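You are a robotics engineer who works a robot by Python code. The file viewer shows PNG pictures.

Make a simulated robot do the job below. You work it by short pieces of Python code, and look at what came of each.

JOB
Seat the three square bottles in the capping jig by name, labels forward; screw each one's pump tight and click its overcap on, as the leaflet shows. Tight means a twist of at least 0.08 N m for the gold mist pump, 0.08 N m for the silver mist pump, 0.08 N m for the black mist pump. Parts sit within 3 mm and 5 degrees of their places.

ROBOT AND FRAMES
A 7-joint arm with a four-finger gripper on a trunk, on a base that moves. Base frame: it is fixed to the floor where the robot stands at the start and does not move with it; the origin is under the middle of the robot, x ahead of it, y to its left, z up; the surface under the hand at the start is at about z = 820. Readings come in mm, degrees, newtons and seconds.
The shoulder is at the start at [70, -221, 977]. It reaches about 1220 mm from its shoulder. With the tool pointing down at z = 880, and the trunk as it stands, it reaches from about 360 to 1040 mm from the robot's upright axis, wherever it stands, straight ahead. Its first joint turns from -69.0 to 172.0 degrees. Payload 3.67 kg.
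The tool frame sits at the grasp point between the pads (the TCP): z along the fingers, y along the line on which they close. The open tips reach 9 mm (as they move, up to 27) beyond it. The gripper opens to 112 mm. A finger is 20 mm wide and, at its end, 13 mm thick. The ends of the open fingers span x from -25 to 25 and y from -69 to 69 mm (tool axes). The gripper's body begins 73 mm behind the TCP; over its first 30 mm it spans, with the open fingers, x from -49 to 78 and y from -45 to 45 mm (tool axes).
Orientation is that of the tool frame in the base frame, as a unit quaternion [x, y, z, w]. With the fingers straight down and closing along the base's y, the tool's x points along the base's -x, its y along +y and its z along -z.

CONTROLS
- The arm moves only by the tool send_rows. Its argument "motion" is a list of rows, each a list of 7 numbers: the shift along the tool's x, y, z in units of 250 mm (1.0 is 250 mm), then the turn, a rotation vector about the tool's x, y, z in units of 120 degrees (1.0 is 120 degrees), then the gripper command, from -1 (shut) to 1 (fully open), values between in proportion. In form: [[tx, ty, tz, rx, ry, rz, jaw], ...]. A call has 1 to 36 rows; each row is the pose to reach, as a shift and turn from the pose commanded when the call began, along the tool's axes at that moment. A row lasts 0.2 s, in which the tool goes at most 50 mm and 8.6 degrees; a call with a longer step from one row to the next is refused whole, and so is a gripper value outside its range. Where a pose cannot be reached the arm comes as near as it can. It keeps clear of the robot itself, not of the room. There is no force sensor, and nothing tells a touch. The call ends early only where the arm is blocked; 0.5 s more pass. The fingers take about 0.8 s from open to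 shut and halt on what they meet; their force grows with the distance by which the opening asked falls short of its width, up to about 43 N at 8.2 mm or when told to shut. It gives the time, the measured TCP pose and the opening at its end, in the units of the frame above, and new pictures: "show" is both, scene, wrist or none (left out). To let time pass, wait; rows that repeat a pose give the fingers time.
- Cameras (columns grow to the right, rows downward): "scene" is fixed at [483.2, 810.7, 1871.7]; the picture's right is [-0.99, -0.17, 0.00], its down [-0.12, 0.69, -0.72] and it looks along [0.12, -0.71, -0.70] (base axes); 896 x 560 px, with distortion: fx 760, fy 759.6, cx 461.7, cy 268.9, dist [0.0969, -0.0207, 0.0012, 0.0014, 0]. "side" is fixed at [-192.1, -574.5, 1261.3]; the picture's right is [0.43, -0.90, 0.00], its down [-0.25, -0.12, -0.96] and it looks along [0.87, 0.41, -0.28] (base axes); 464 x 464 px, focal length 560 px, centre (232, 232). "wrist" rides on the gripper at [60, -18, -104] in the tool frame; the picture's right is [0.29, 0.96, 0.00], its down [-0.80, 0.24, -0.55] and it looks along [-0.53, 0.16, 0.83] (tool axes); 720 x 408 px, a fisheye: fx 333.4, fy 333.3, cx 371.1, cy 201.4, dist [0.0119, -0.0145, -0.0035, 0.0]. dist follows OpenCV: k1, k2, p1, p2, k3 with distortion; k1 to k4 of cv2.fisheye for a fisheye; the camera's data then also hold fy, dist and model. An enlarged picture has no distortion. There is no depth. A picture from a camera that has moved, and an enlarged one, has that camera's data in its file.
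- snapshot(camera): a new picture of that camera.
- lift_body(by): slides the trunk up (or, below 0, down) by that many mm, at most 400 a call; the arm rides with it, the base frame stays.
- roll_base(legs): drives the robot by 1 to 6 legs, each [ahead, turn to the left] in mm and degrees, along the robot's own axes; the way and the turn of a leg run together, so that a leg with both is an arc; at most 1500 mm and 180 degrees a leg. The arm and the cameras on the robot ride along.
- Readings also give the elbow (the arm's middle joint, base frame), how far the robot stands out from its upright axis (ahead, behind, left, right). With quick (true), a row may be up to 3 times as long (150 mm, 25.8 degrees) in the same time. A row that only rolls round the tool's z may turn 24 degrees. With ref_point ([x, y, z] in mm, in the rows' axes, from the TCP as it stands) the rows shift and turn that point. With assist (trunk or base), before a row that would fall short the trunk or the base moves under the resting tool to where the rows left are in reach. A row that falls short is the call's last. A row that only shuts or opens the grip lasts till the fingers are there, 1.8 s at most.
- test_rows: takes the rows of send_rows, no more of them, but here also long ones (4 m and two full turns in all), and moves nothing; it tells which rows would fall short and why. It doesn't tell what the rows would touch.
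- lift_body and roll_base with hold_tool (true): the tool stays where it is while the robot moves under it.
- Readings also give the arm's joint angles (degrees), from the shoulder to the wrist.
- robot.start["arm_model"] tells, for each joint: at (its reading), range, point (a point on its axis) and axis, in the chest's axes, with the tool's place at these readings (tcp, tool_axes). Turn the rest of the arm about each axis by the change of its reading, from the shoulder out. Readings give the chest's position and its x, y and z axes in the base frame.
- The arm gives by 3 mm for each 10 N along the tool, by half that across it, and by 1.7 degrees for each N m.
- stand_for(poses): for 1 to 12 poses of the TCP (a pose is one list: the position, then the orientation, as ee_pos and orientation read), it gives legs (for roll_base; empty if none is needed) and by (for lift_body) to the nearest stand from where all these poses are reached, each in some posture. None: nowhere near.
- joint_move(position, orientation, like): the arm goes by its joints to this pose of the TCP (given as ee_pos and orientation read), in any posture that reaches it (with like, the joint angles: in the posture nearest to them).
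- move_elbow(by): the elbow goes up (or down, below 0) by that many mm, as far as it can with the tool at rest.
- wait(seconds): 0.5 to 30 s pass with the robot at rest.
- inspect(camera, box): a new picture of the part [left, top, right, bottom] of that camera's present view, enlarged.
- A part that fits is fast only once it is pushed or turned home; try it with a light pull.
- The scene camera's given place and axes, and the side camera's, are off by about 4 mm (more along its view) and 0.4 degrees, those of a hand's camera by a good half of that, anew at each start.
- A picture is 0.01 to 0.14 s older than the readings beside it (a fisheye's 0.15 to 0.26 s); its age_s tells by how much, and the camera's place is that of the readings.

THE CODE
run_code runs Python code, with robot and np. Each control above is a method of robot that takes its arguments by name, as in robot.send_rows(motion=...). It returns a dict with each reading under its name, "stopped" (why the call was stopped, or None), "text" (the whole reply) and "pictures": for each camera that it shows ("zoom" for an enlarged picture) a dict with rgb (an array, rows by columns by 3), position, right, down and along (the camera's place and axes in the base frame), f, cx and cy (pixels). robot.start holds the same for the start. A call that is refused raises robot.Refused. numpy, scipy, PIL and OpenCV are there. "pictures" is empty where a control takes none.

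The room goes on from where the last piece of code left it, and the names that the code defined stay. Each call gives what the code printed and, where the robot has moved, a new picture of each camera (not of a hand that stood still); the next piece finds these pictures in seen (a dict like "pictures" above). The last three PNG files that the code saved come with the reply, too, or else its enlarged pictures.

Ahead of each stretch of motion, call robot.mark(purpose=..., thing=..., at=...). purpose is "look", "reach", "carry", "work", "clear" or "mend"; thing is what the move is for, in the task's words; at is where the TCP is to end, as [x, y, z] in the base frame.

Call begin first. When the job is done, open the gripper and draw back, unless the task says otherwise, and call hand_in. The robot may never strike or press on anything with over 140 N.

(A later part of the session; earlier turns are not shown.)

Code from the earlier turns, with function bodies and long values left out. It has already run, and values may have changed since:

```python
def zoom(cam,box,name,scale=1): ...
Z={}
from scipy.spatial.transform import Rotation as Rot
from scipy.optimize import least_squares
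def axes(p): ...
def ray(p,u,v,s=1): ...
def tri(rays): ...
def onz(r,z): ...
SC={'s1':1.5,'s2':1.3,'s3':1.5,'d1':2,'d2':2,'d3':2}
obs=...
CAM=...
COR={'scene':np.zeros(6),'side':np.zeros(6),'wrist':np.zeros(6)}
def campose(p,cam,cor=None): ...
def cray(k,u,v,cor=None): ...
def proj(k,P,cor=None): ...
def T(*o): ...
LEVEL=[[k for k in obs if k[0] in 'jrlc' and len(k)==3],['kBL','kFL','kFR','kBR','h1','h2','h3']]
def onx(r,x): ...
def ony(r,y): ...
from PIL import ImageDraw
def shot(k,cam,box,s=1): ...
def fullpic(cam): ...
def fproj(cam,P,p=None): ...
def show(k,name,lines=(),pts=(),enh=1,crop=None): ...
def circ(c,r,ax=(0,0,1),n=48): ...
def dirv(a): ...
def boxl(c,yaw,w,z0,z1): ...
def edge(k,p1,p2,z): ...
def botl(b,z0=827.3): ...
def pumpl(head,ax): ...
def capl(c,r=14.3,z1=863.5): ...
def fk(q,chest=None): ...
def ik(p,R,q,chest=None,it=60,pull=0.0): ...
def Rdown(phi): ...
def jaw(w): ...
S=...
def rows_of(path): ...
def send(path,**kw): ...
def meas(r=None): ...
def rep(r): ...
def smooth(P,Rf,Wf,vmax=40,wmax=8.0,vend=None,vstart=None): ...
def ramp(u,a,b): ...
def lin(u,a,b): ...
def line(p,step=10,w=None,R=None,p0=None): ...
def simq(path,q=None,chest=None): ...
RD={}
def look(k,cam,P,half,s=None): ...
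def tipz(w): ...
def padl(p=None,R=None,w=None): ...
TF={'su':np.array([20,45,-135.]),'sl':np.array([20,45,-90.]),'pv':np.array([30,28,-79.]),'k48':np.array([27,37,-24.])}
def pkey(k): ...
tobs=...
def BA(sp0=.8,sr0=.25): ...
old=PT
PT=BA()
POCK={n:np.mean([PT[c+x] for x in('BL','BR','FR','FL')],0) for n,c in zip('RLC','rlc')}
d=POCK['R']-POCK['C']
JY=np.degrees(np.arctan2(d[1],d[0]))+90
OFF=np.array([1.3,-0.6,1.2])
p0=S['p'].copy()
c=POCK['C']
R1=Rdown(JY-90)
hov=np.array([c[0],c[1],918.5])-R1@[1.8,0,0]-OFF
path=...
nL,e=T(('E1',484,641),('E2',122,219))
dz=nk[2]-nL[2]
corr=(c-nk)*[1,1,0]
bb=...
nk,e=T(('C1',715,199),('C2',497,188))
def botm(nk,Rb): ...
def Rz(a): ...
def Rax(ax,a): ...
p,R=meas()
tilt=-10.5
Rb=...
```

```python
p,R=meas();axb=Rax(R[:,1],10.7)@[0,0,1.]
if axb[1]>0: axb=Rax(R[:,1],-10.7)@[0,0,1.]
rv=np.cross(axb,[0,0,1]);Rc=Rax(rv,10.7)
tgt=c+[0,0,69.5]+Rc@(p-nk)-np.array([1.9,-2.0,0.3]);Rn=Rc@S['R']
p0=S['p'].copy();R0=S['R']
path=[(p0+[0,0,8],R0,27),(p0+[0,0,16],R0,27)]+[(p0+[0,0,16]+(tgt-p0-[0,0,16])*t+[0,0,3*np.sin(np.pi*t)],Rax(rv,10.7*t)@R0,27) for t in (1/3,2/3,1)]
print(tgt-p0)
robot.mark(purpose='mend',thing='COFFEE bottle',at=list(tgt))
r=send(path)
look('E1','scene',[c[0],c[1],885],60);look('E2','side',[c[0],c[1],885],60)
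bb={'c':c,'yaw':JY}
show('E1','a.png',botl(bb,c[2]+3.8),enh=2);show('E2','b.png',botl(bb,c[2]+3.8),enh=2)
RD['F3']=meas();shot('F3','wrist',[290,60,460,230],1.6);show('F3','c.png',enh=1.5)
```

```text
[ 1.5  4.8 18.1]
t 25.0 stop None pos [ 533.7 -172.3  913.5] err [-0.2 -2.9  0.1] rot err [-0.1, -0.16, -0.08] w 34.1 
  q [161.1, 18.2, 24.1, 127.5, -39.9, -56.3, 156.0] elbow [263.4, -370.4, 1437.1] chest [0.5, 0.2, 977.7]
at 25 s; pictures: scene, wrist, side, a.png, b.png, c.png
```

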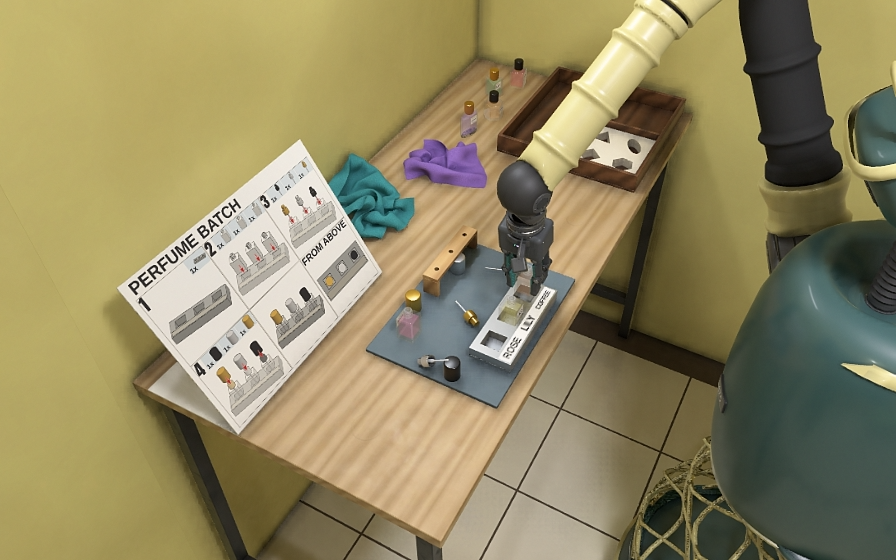

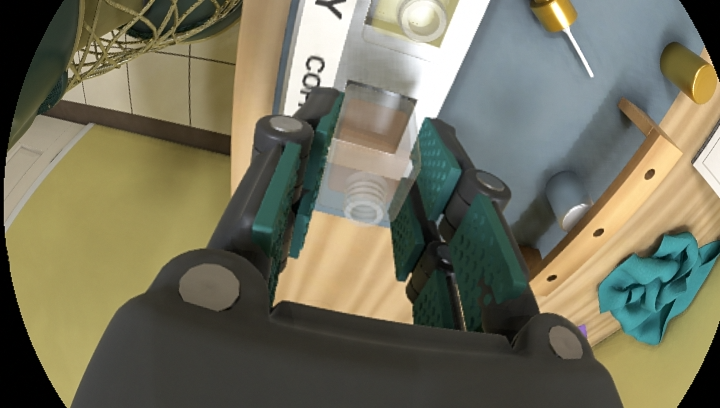

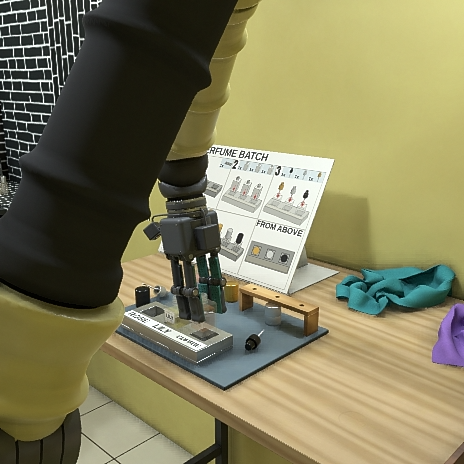

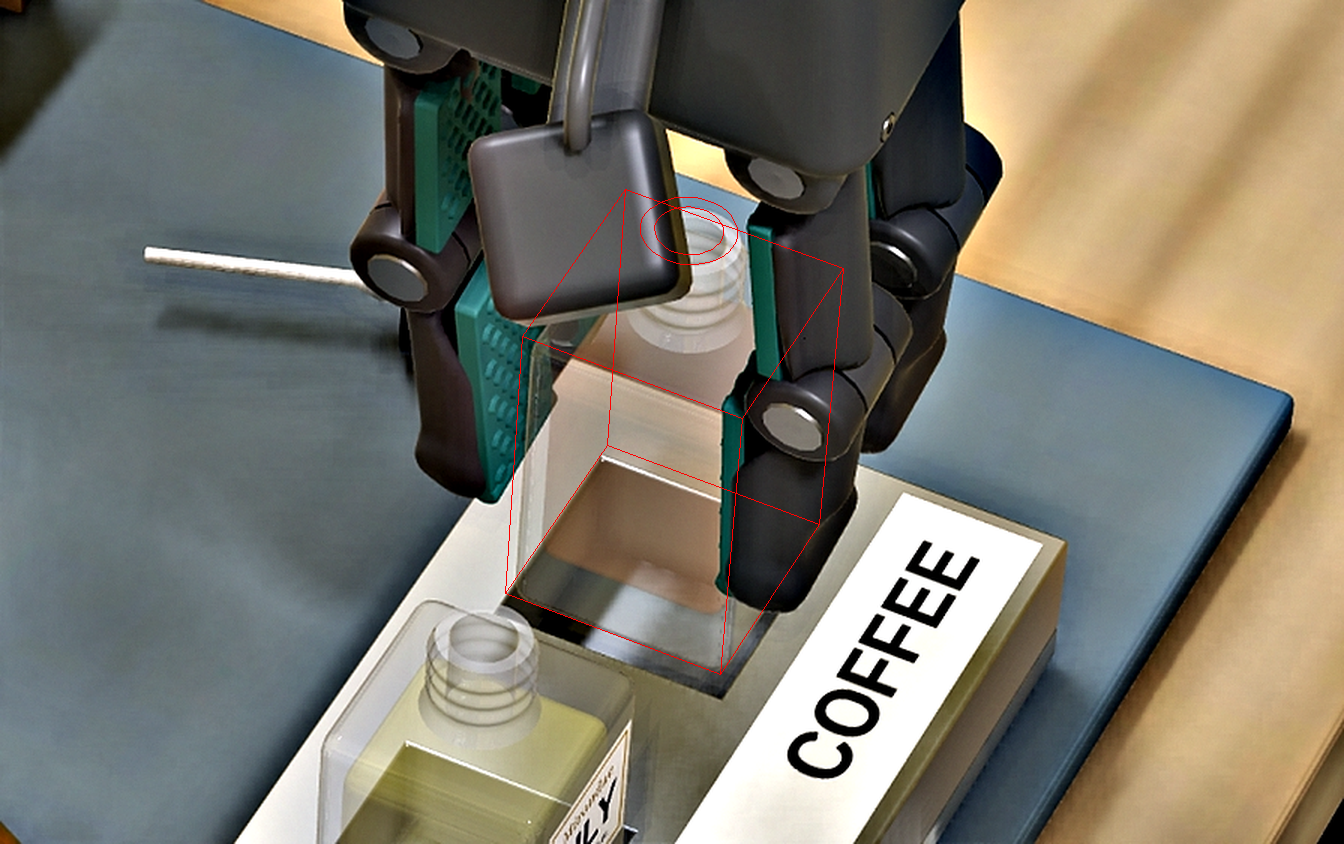

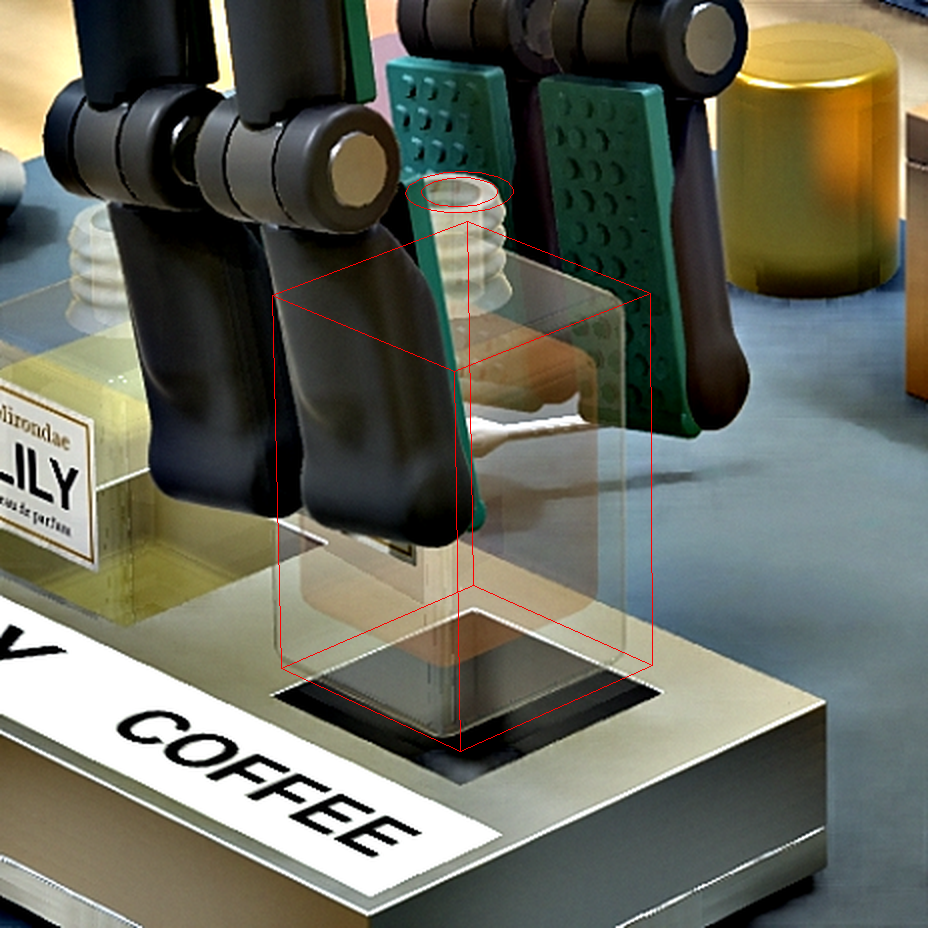

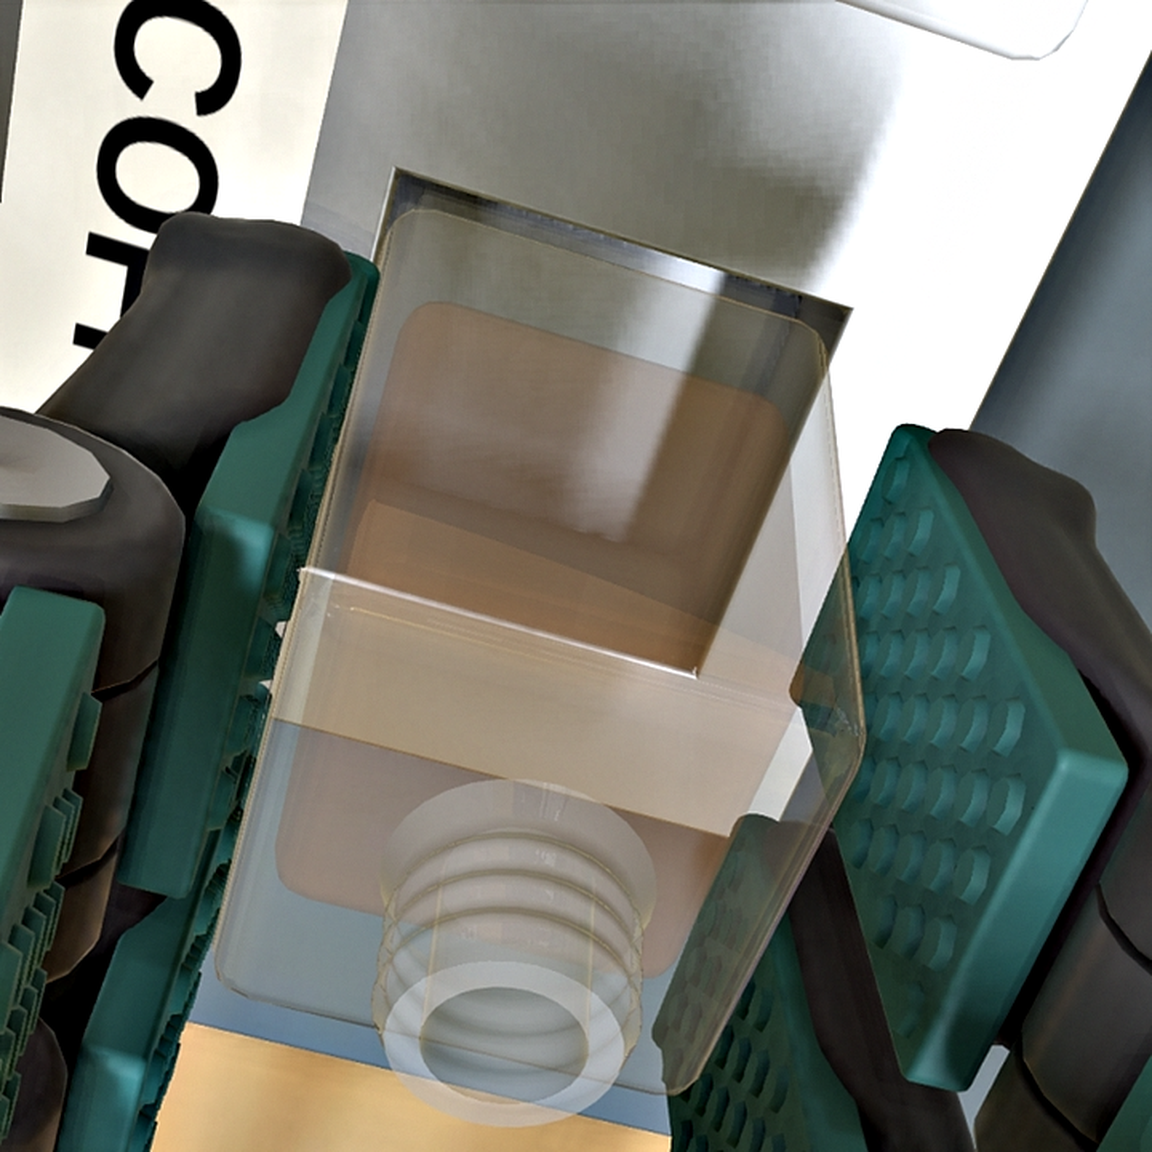

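```python
import time
time.sleep(0.4)
from scipy.spatial import ConvexHull
sph=np.array([[np.cos(a)*np.cos(b),np.sin(a)*np.cos(b),np.sin(b)] for a in np.linspace(0,2*np.pi,24,endpoint=False) for b in np.linspace(-1.5,1.5,11)])
def bodypts(w=33.5,r=1.7,h=51.7):
    return np.concatenate([sph*r+[sx*(w/2-r),sy*(w/2-r),z] for sx in(-1,1) for sy in(-1,1) for z in(r,h-r)])
BP=bodypts()
def sil(k,pts,name,extra=(),enh=2,im=None):
    im=im or show(k,None,extra,enh=enh);d=ImageDraw.Draw(im)
    for P in pts:
        q=proj(k,P);h=q[ConvexHull(q).vertices]-0.5
        L=np.r_[h,h[:1]]
        for a,b in zip(L[:-1],L[1:]):
            n=max(1,int(np.linalg.norm(b-a)/8))
            for t in np.arange(n)/n: x=a+(b-a)*t;d.point(tuple(x),fill=(255,0,0));d.point(tuple(x+(b-a)/np.linalg.norm(b-a)),fill=(255,0,0))
    if name: im.save(name)
    return im
look('E1','scene',[c[0],c[1],872],36);look('E2','side',[c[0],c[1],875],42)
show('E1','a.png',enh=2.5);show('E2','b.png',enh=2.5)
RD['F4']=meas();shot('F4','wrist',[290,60,460,230],1.6);print(np.abs(Z['F4']['rgb'].astype(int)-Z['F3']['rgb']).mean());show('F4','c.png',enh=1.5)
```

```text
1.1981995884773662
at 25 s; pictures: a.png, b.png, c.png
```

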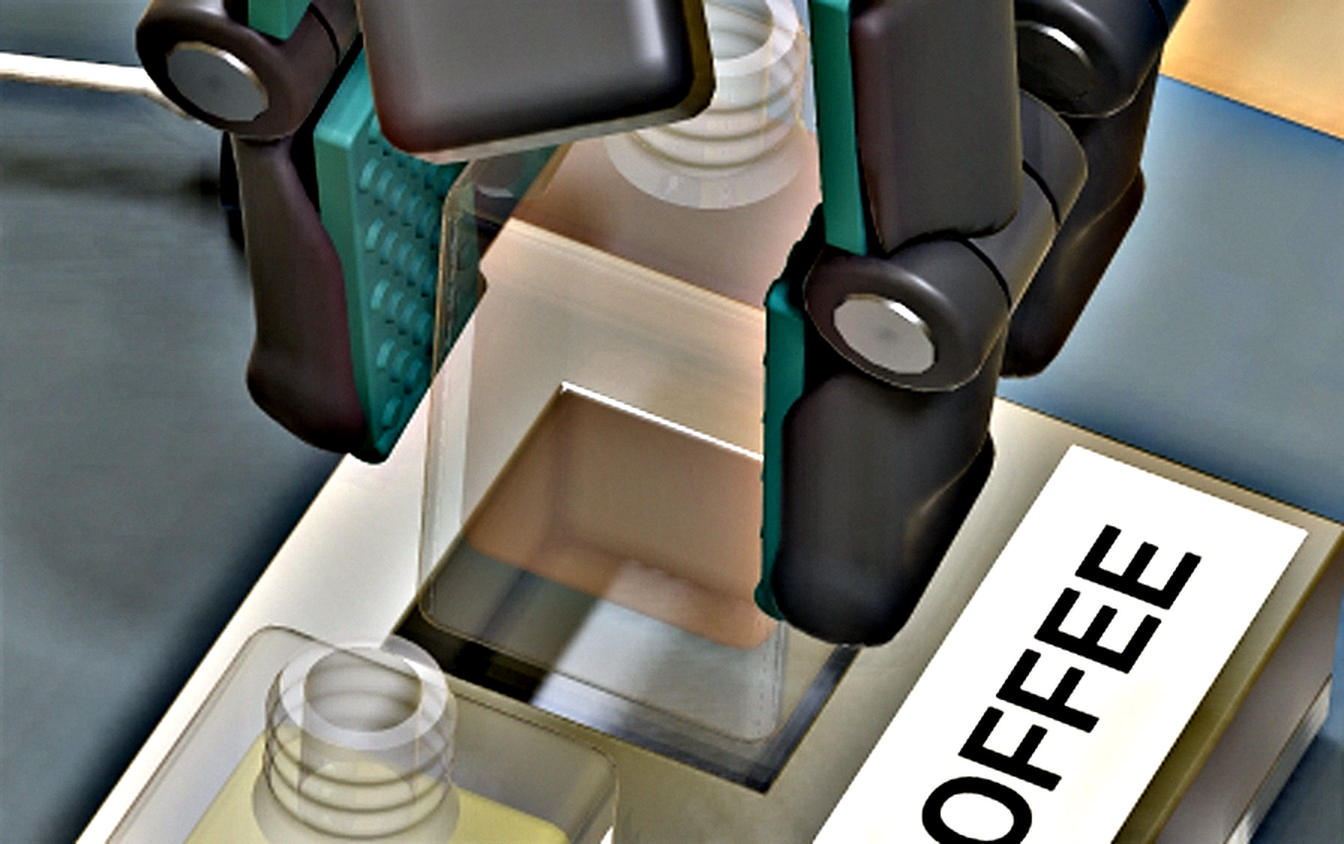

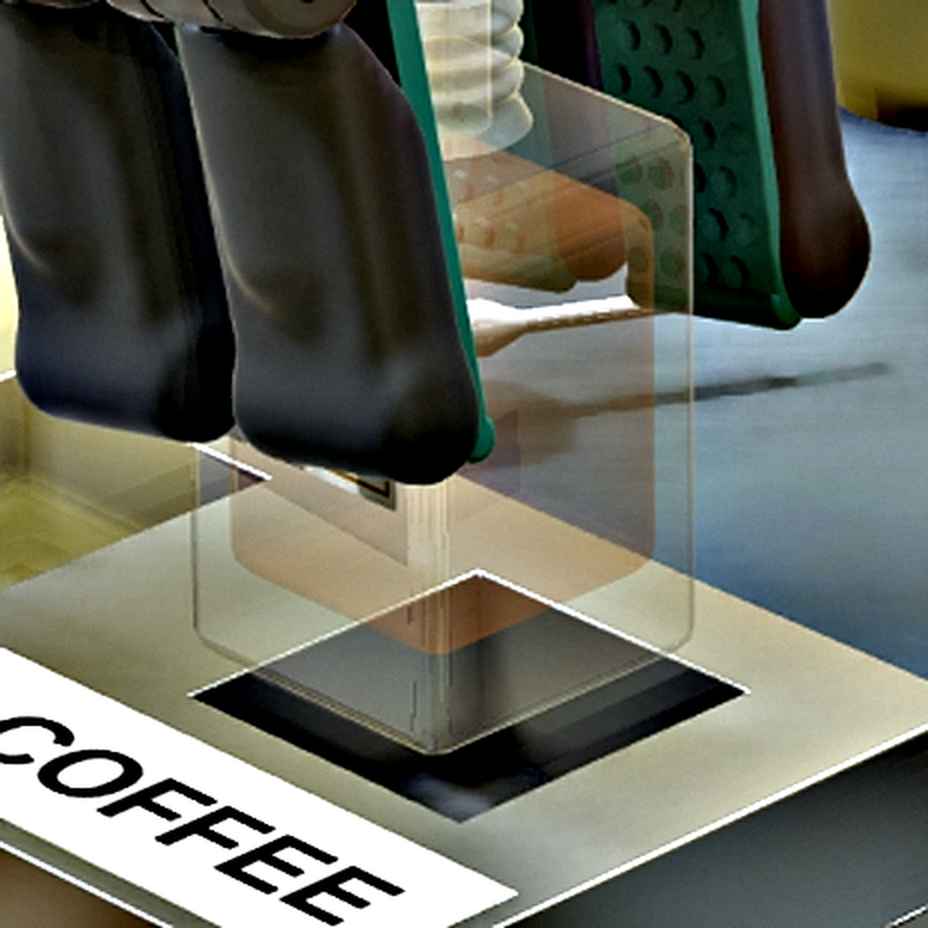

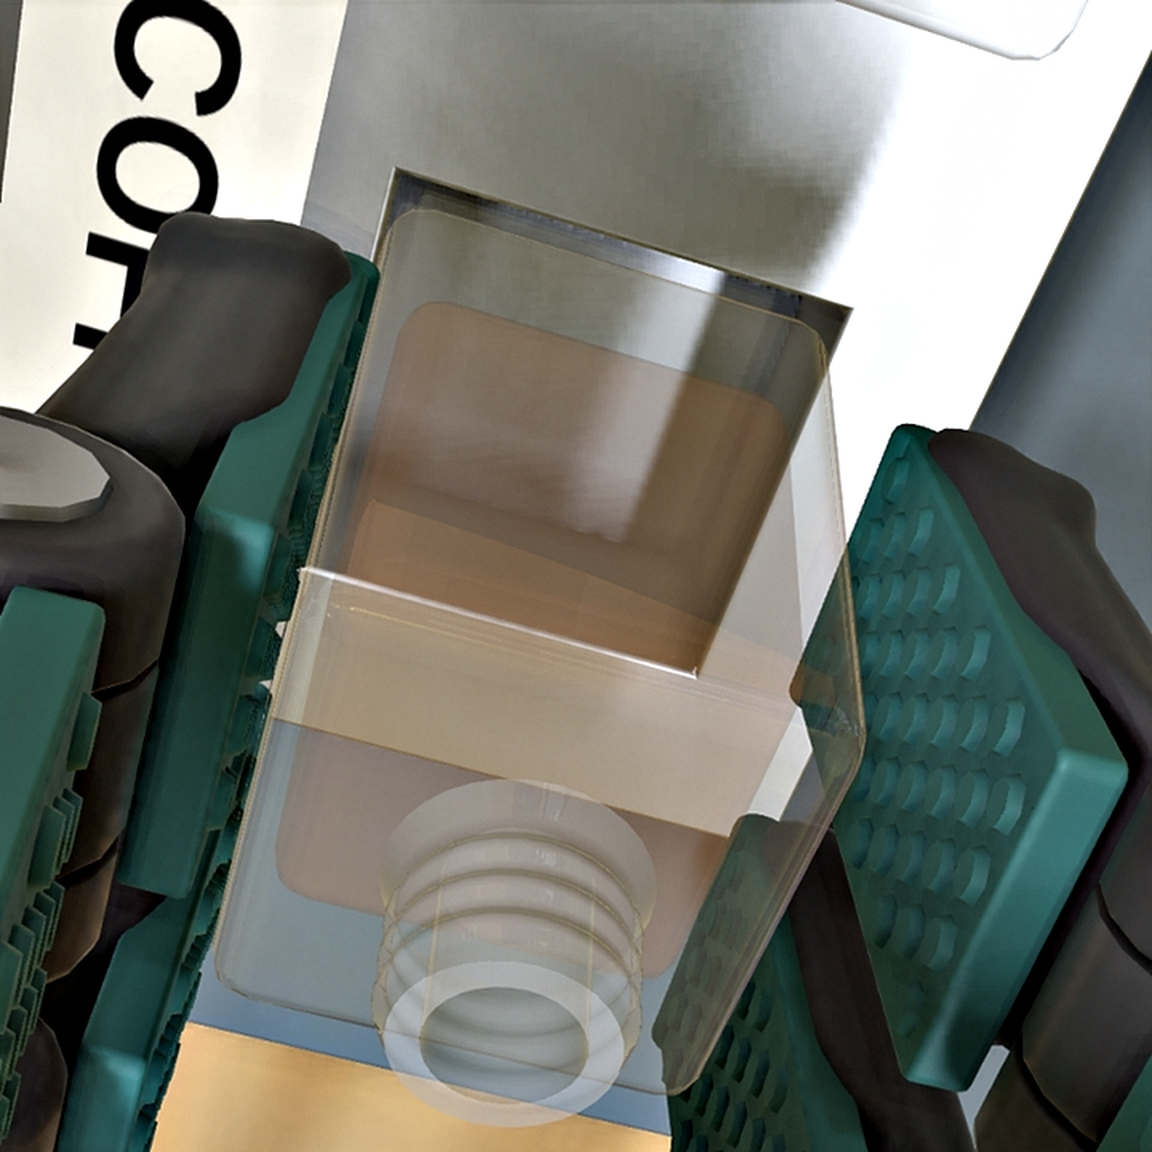

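```python
def fitbody(sp,c0,yaw0,fixw=True):
    def mk(x): return bodypts(x[6],x[7])@(Rot.from_rotvec(np.radians([x[3],x[4],0])).as_matrix()@Rz(x[5])).T+x[:3]
    def res(x):
        P=mk(x);r=[]
        for k,pts in sp.items():
            eq=ConvexHull(proj(k,P)).equations;sc=Z[k]['f']*SC[k]/((x[:3]-Z[k]['position'])@Z[k]['along'])
            r+=[(eq[:,:2]@np.array(q)+eq[:,2]).max()/sc for q in pts]
        return np.array(r+[(x[6]-33.5)*.5,(x[7]-1.7)*.5,(x[5]-yaw0)*.1,x[3]*.02,x[4]*.02])
    s=least_squares(res,np.r_[c0,0,0,yaw0,33.5,1.7],diff_step=1e-5);print('fit',np.round(s.x-np.r_[c0,0,0,yaw0,0,0],2).tolist(),'res',np.round(s.fun,1))
    return s.x,mk(s.x)
x,P=fitbody({'E1':[(443,205),(421,590),(460,172),(440,627),(600,687),(735,739)],'E2':[(692,160),(692,620),(194,460),(195,620),(210,646),(420,752),(450,752),(680,649),(530,66),(675,123)]},c,JY)
sil('E1',[P],'a.png');sil('E2',[P],'b.png')
```

```text
fit [-0.67, 2.17, 4.17, 0.5, 0.27, -0.59, 33.23, 2.26] res [ 0.1  0.1  0.1 -0.  -0.1 -0.1 -0.1 -0.1 -0.   0.1 -0.2  0.1  0.2 -0.1 -0.2  0.  -0.1  0.3 -0.1  0.   0. ]
at 25 s; pictures: a.png, b.png
```

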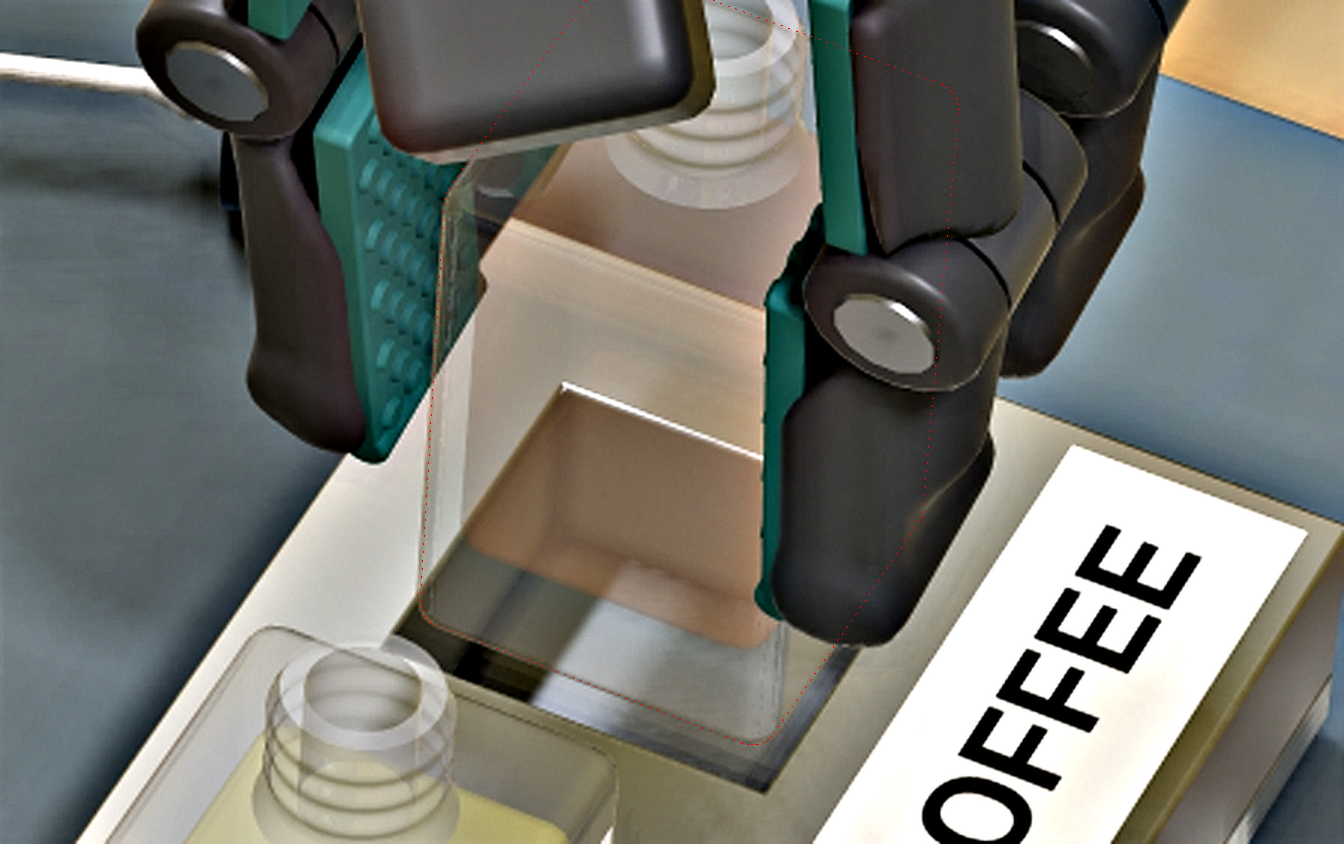

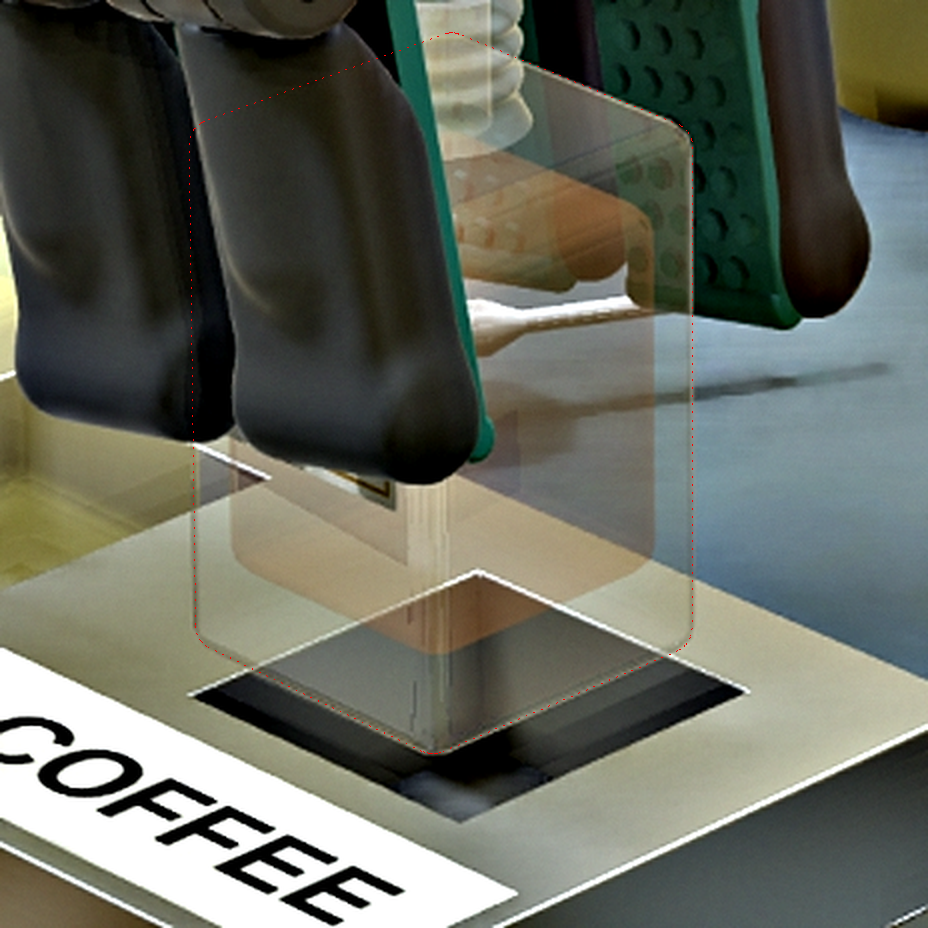

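```python
p_before=meas()[0];p1=S['p']+[0.7,-2.0,-1.0]
robot.mark(purpose='mend',thing='COFFEE bottle',at=list(p1+[0,0,-21]))
r=send([(p1,S['R'],S['w']),(p1+[0,0,-2],S['R'],S['w']),(p1+[0,0,-4],S['R'],S['w']),(p1+[0,0,-6.5],S['R'],S['w'])])
print('moved',meas()[0]-p_before)
look('E1','scene',[c[0],c[1],872],36);look('E2','side',[c[0],c[1],875],42)
P2=P+meas()[0]-p_before
sil('E1',[P2],'a.png');sil('E2',[P2],'b.png')
```

```text
t 26.0 stop None pos [ 537.  -172.3  906.1] err [ 2.4 -0.9  0.2] rot err [-0.19, -0.22, 0.09] w 34.1 
  q [160.5, 17.9, 23.6, 127.6, -40.2, -55.3, 156.0] elbow [267.9, -364.9, 1437.1] chest [0.8, 0.2, 977.8]
moved [ 3.3  0.  -7.4]
at 26 s; pictures: scene, wrist, side, a.png, b.png
```

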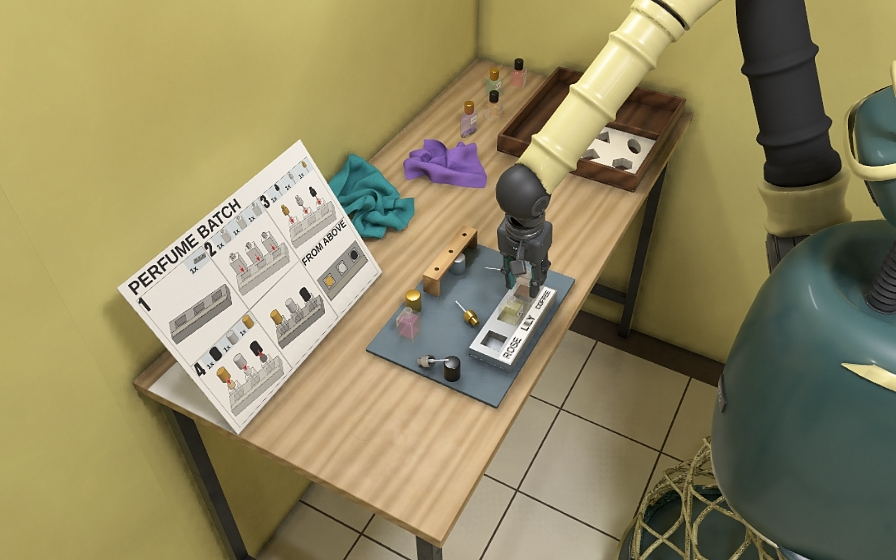

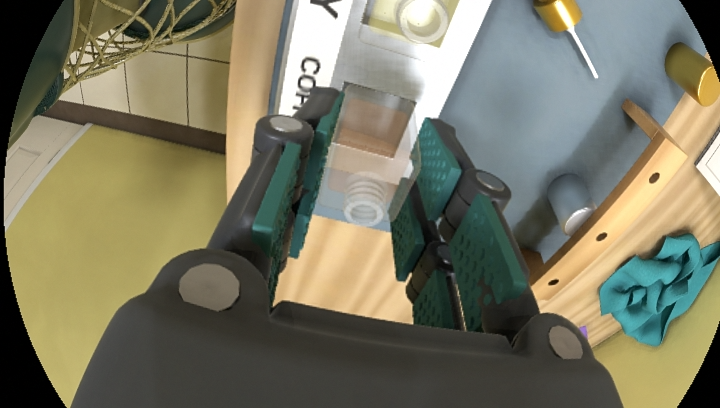

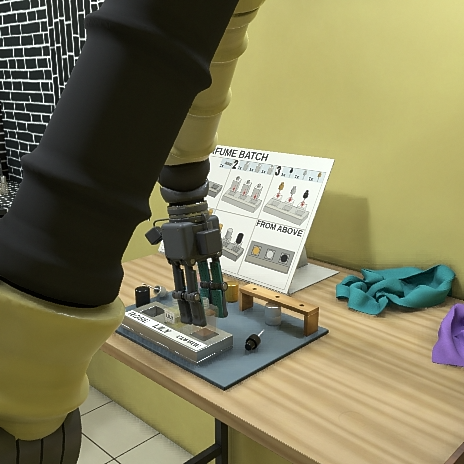

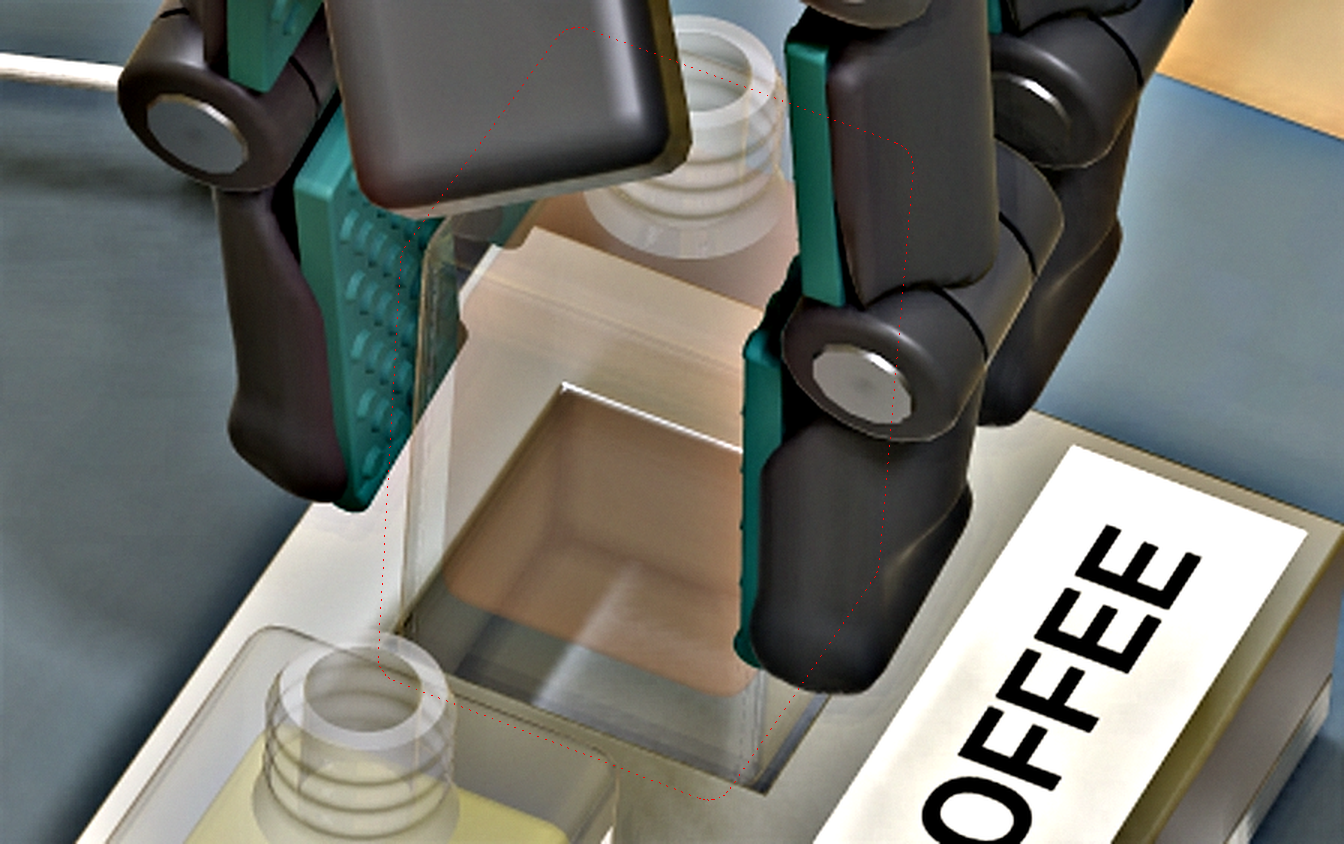

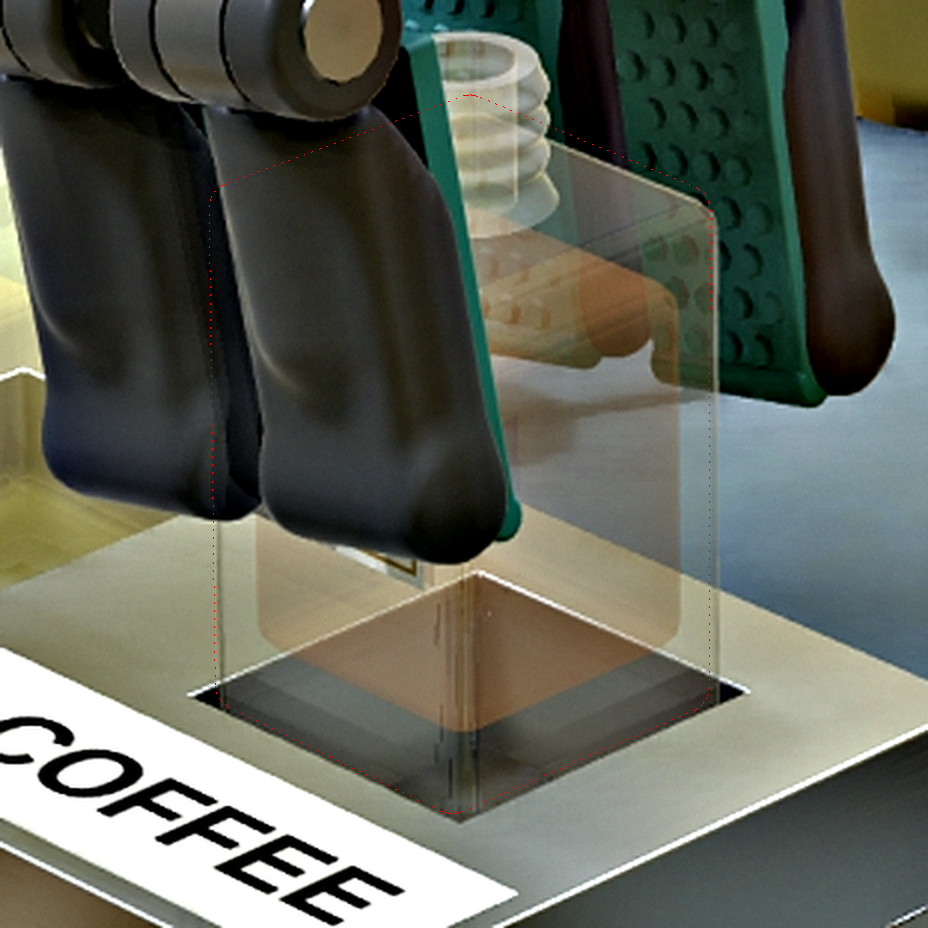

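```python
p_before=meas()[0]
r=send(line(S['p']+[-0.3,0,-16],step=4))
print('moved',meas()[0]-p_before)
look('E1','scene',[c[0],c[1],875],50);look('E2','side',[c[0],c[1],875],50)
P2=bodypts(33.3,2.2)@Rz(JY).T+c+[0,0,-18.4]
sil('E1',[P2],'a.png',extra=[circ(c+[0,0,47.6],6.8)]);sil('E2',[P2],'b.png',extra=[circ(c+[0,0,47.6],6.8)])
```

```text
t 27.3 stop None pos [ 536.4 -172.5  892.3] err [ 2.1 -1.1  2.4] rot err [0.04, -0.35, -0.06] w 34.1 
  q [159.4, 17.6, 23.3, 128.2, -41.3, -53.7, 157.0] elbow [278.8, -366.1, 1432.4] chest [0.7, 0.2, 977.7]
moved [ -0.6  -0.2 -13.8]
at 27 s; pictures: scene, wrist, side, a.png, b.png
```

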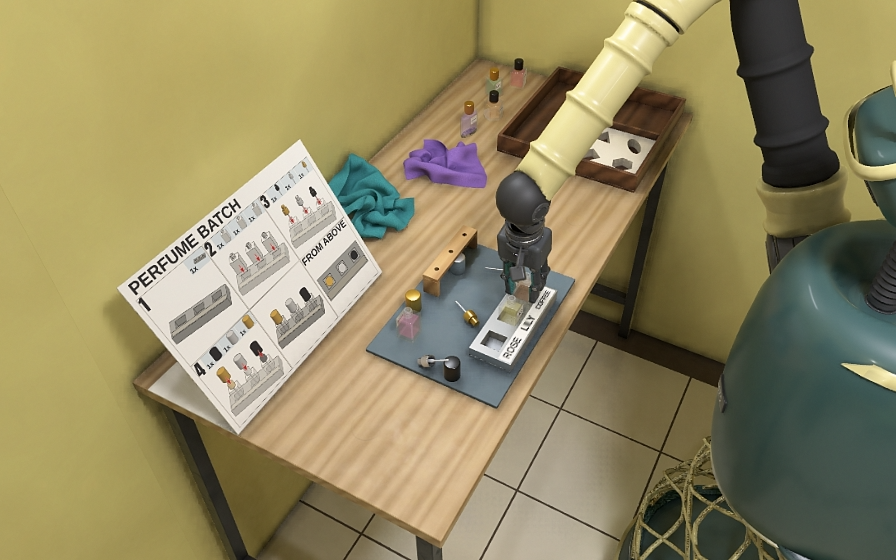

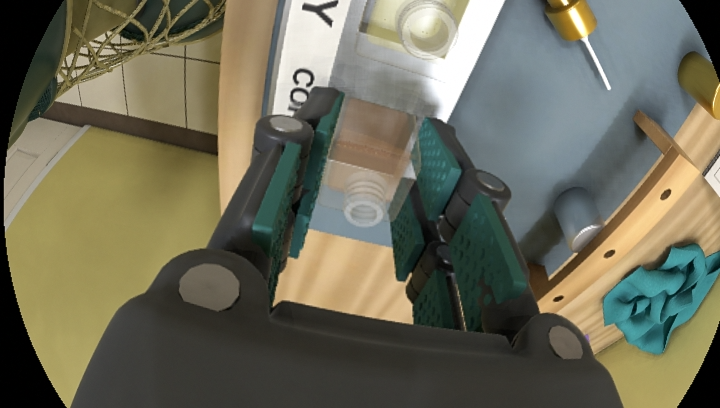

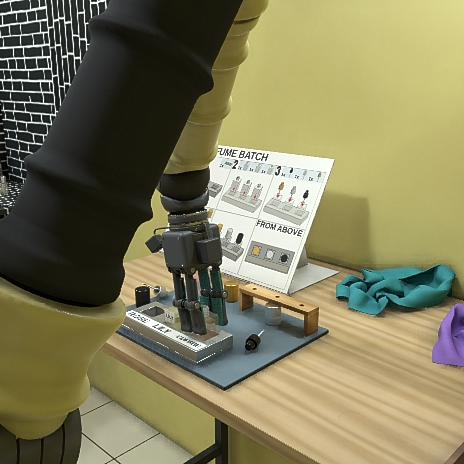

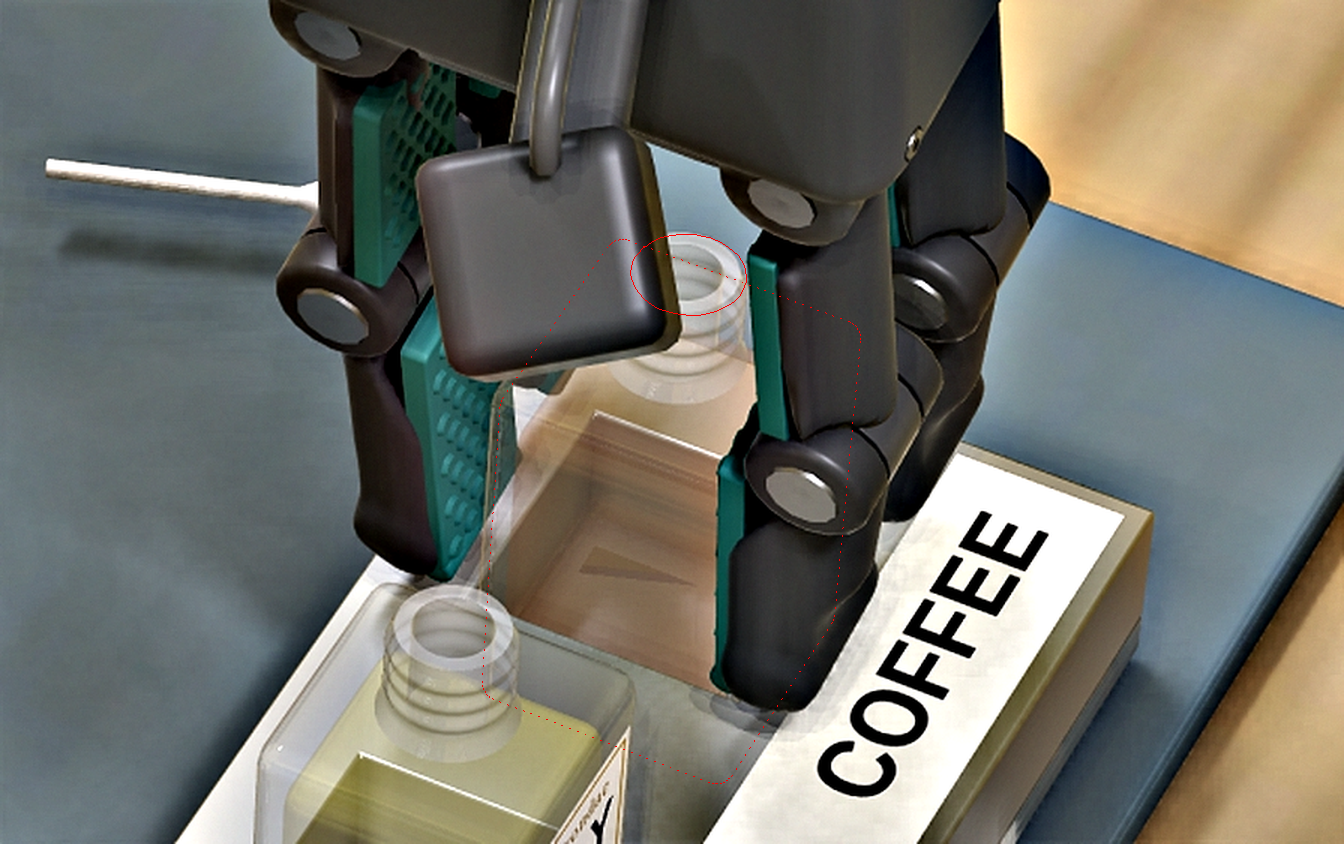

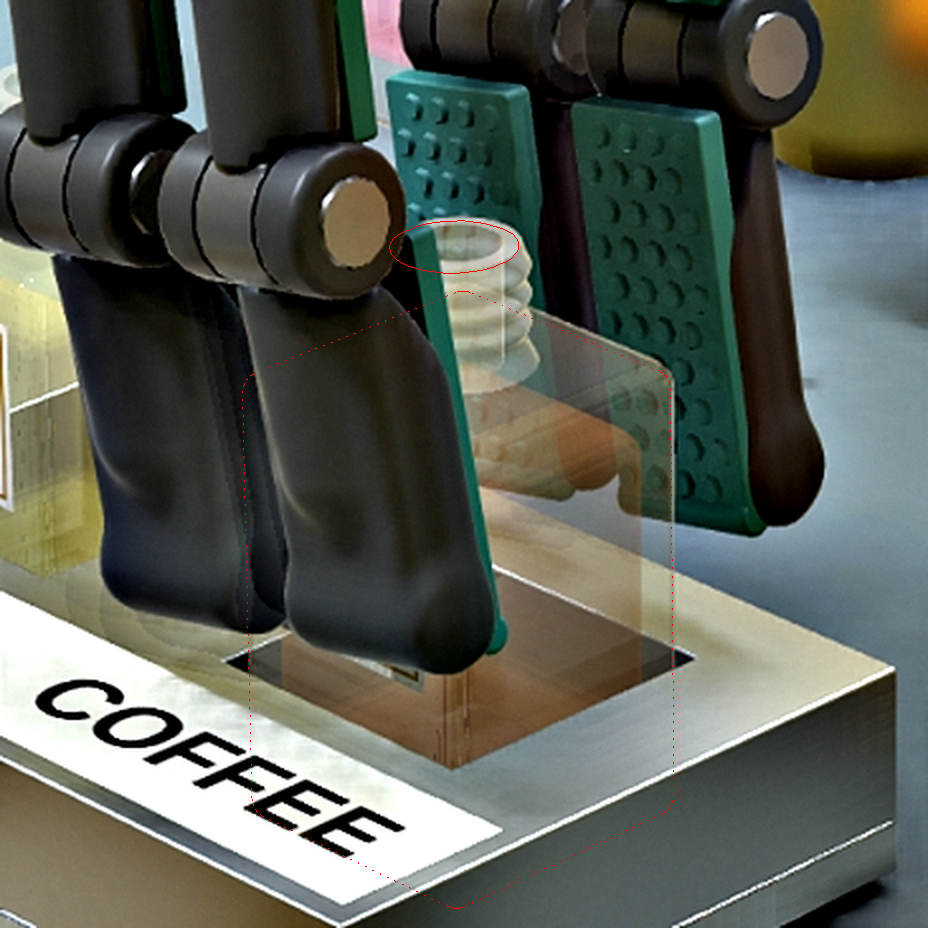

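```python
from scipy.spatial.transform import Slerp
def slerp(R0,R1):
    rv=Rot.from_matrix(R1@R0.T).as_rotvec()
    return lambda t: Rot.from_rotvec(rv*t).as_matrix()@R0
p0=S['p'].copy();R0=S['R']
robot.mark(purpose='clear',thing='COFFEE bottle',at=list(p0+[0,0,50]))
send([(p0,R0,48)]+line(p0+[0,0,50],step=25,w=48))
OFF=np.array([1.3,-0.7,0.6])
b=PT['nR'];g=np.array([b[0],b[1],887.])-OFF;p0=S['p'].copy();sl=slerp(R0,Rdown(73.0))
path=smooth([p0,[630,-118,950],g+[0,0,50],g+[0,0,25],g],lambda u:sl(lin(u,0,.5)),lambda u:48,vend=6,vstart=20)+[(g,Rdown(73.0),27)]
robot.mark(purpose='reach',thing='ROSE bottle',at=list(g))
r=send(path)
p,R=meas();print('bottle in tool',R.T@(b-p))
RD['D3r']=meas();shot('D3r','wrist',[290,60,460,230],1.6);show('D3r','c.png',padl()+botl({'c':b,'yaw':-17},826.7))
look('G1','scene',[b[0],b[1],885],60);show('G1','a.png',botl({'c':b,'yaw':-17},826.7))
look('G2','side',[b[0],b[1],885],60);show('G2','b.png',botl({'c':b,'yaw':-17},826.7))
```

```text
t 28.6 stop None pos [ 536.7 -174.   940.5] err [ 2.4 -2.6  0.6] rot err [0.04, -0.35, -0.06] w 47.6 
  q [163.1, 19.2, 24.5, 126.1, -38.4, -59.4, 154.2] elbow [244.7, -377.2, 1440.9] chest [0.9, 0.1, 977.6]
t 31.7 stop None pos [729.7 -63.2 886.6] err [ 1.1 -1.1  0.2] rot err [-0.05, -0.32, -0.15] w 33.8 
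  q [142.1, 13.0, 31.5, 101.6, -35.7, -54.6, 149.2] elbow [407.4, -321.9, 1363.4] chest [0.8, 0.3, 977.4]
bottle in tool [ 0.4  0.2 -5.9]
at 32 s; pictures: scene, wrist, side, c.png, a.png, b.png
```

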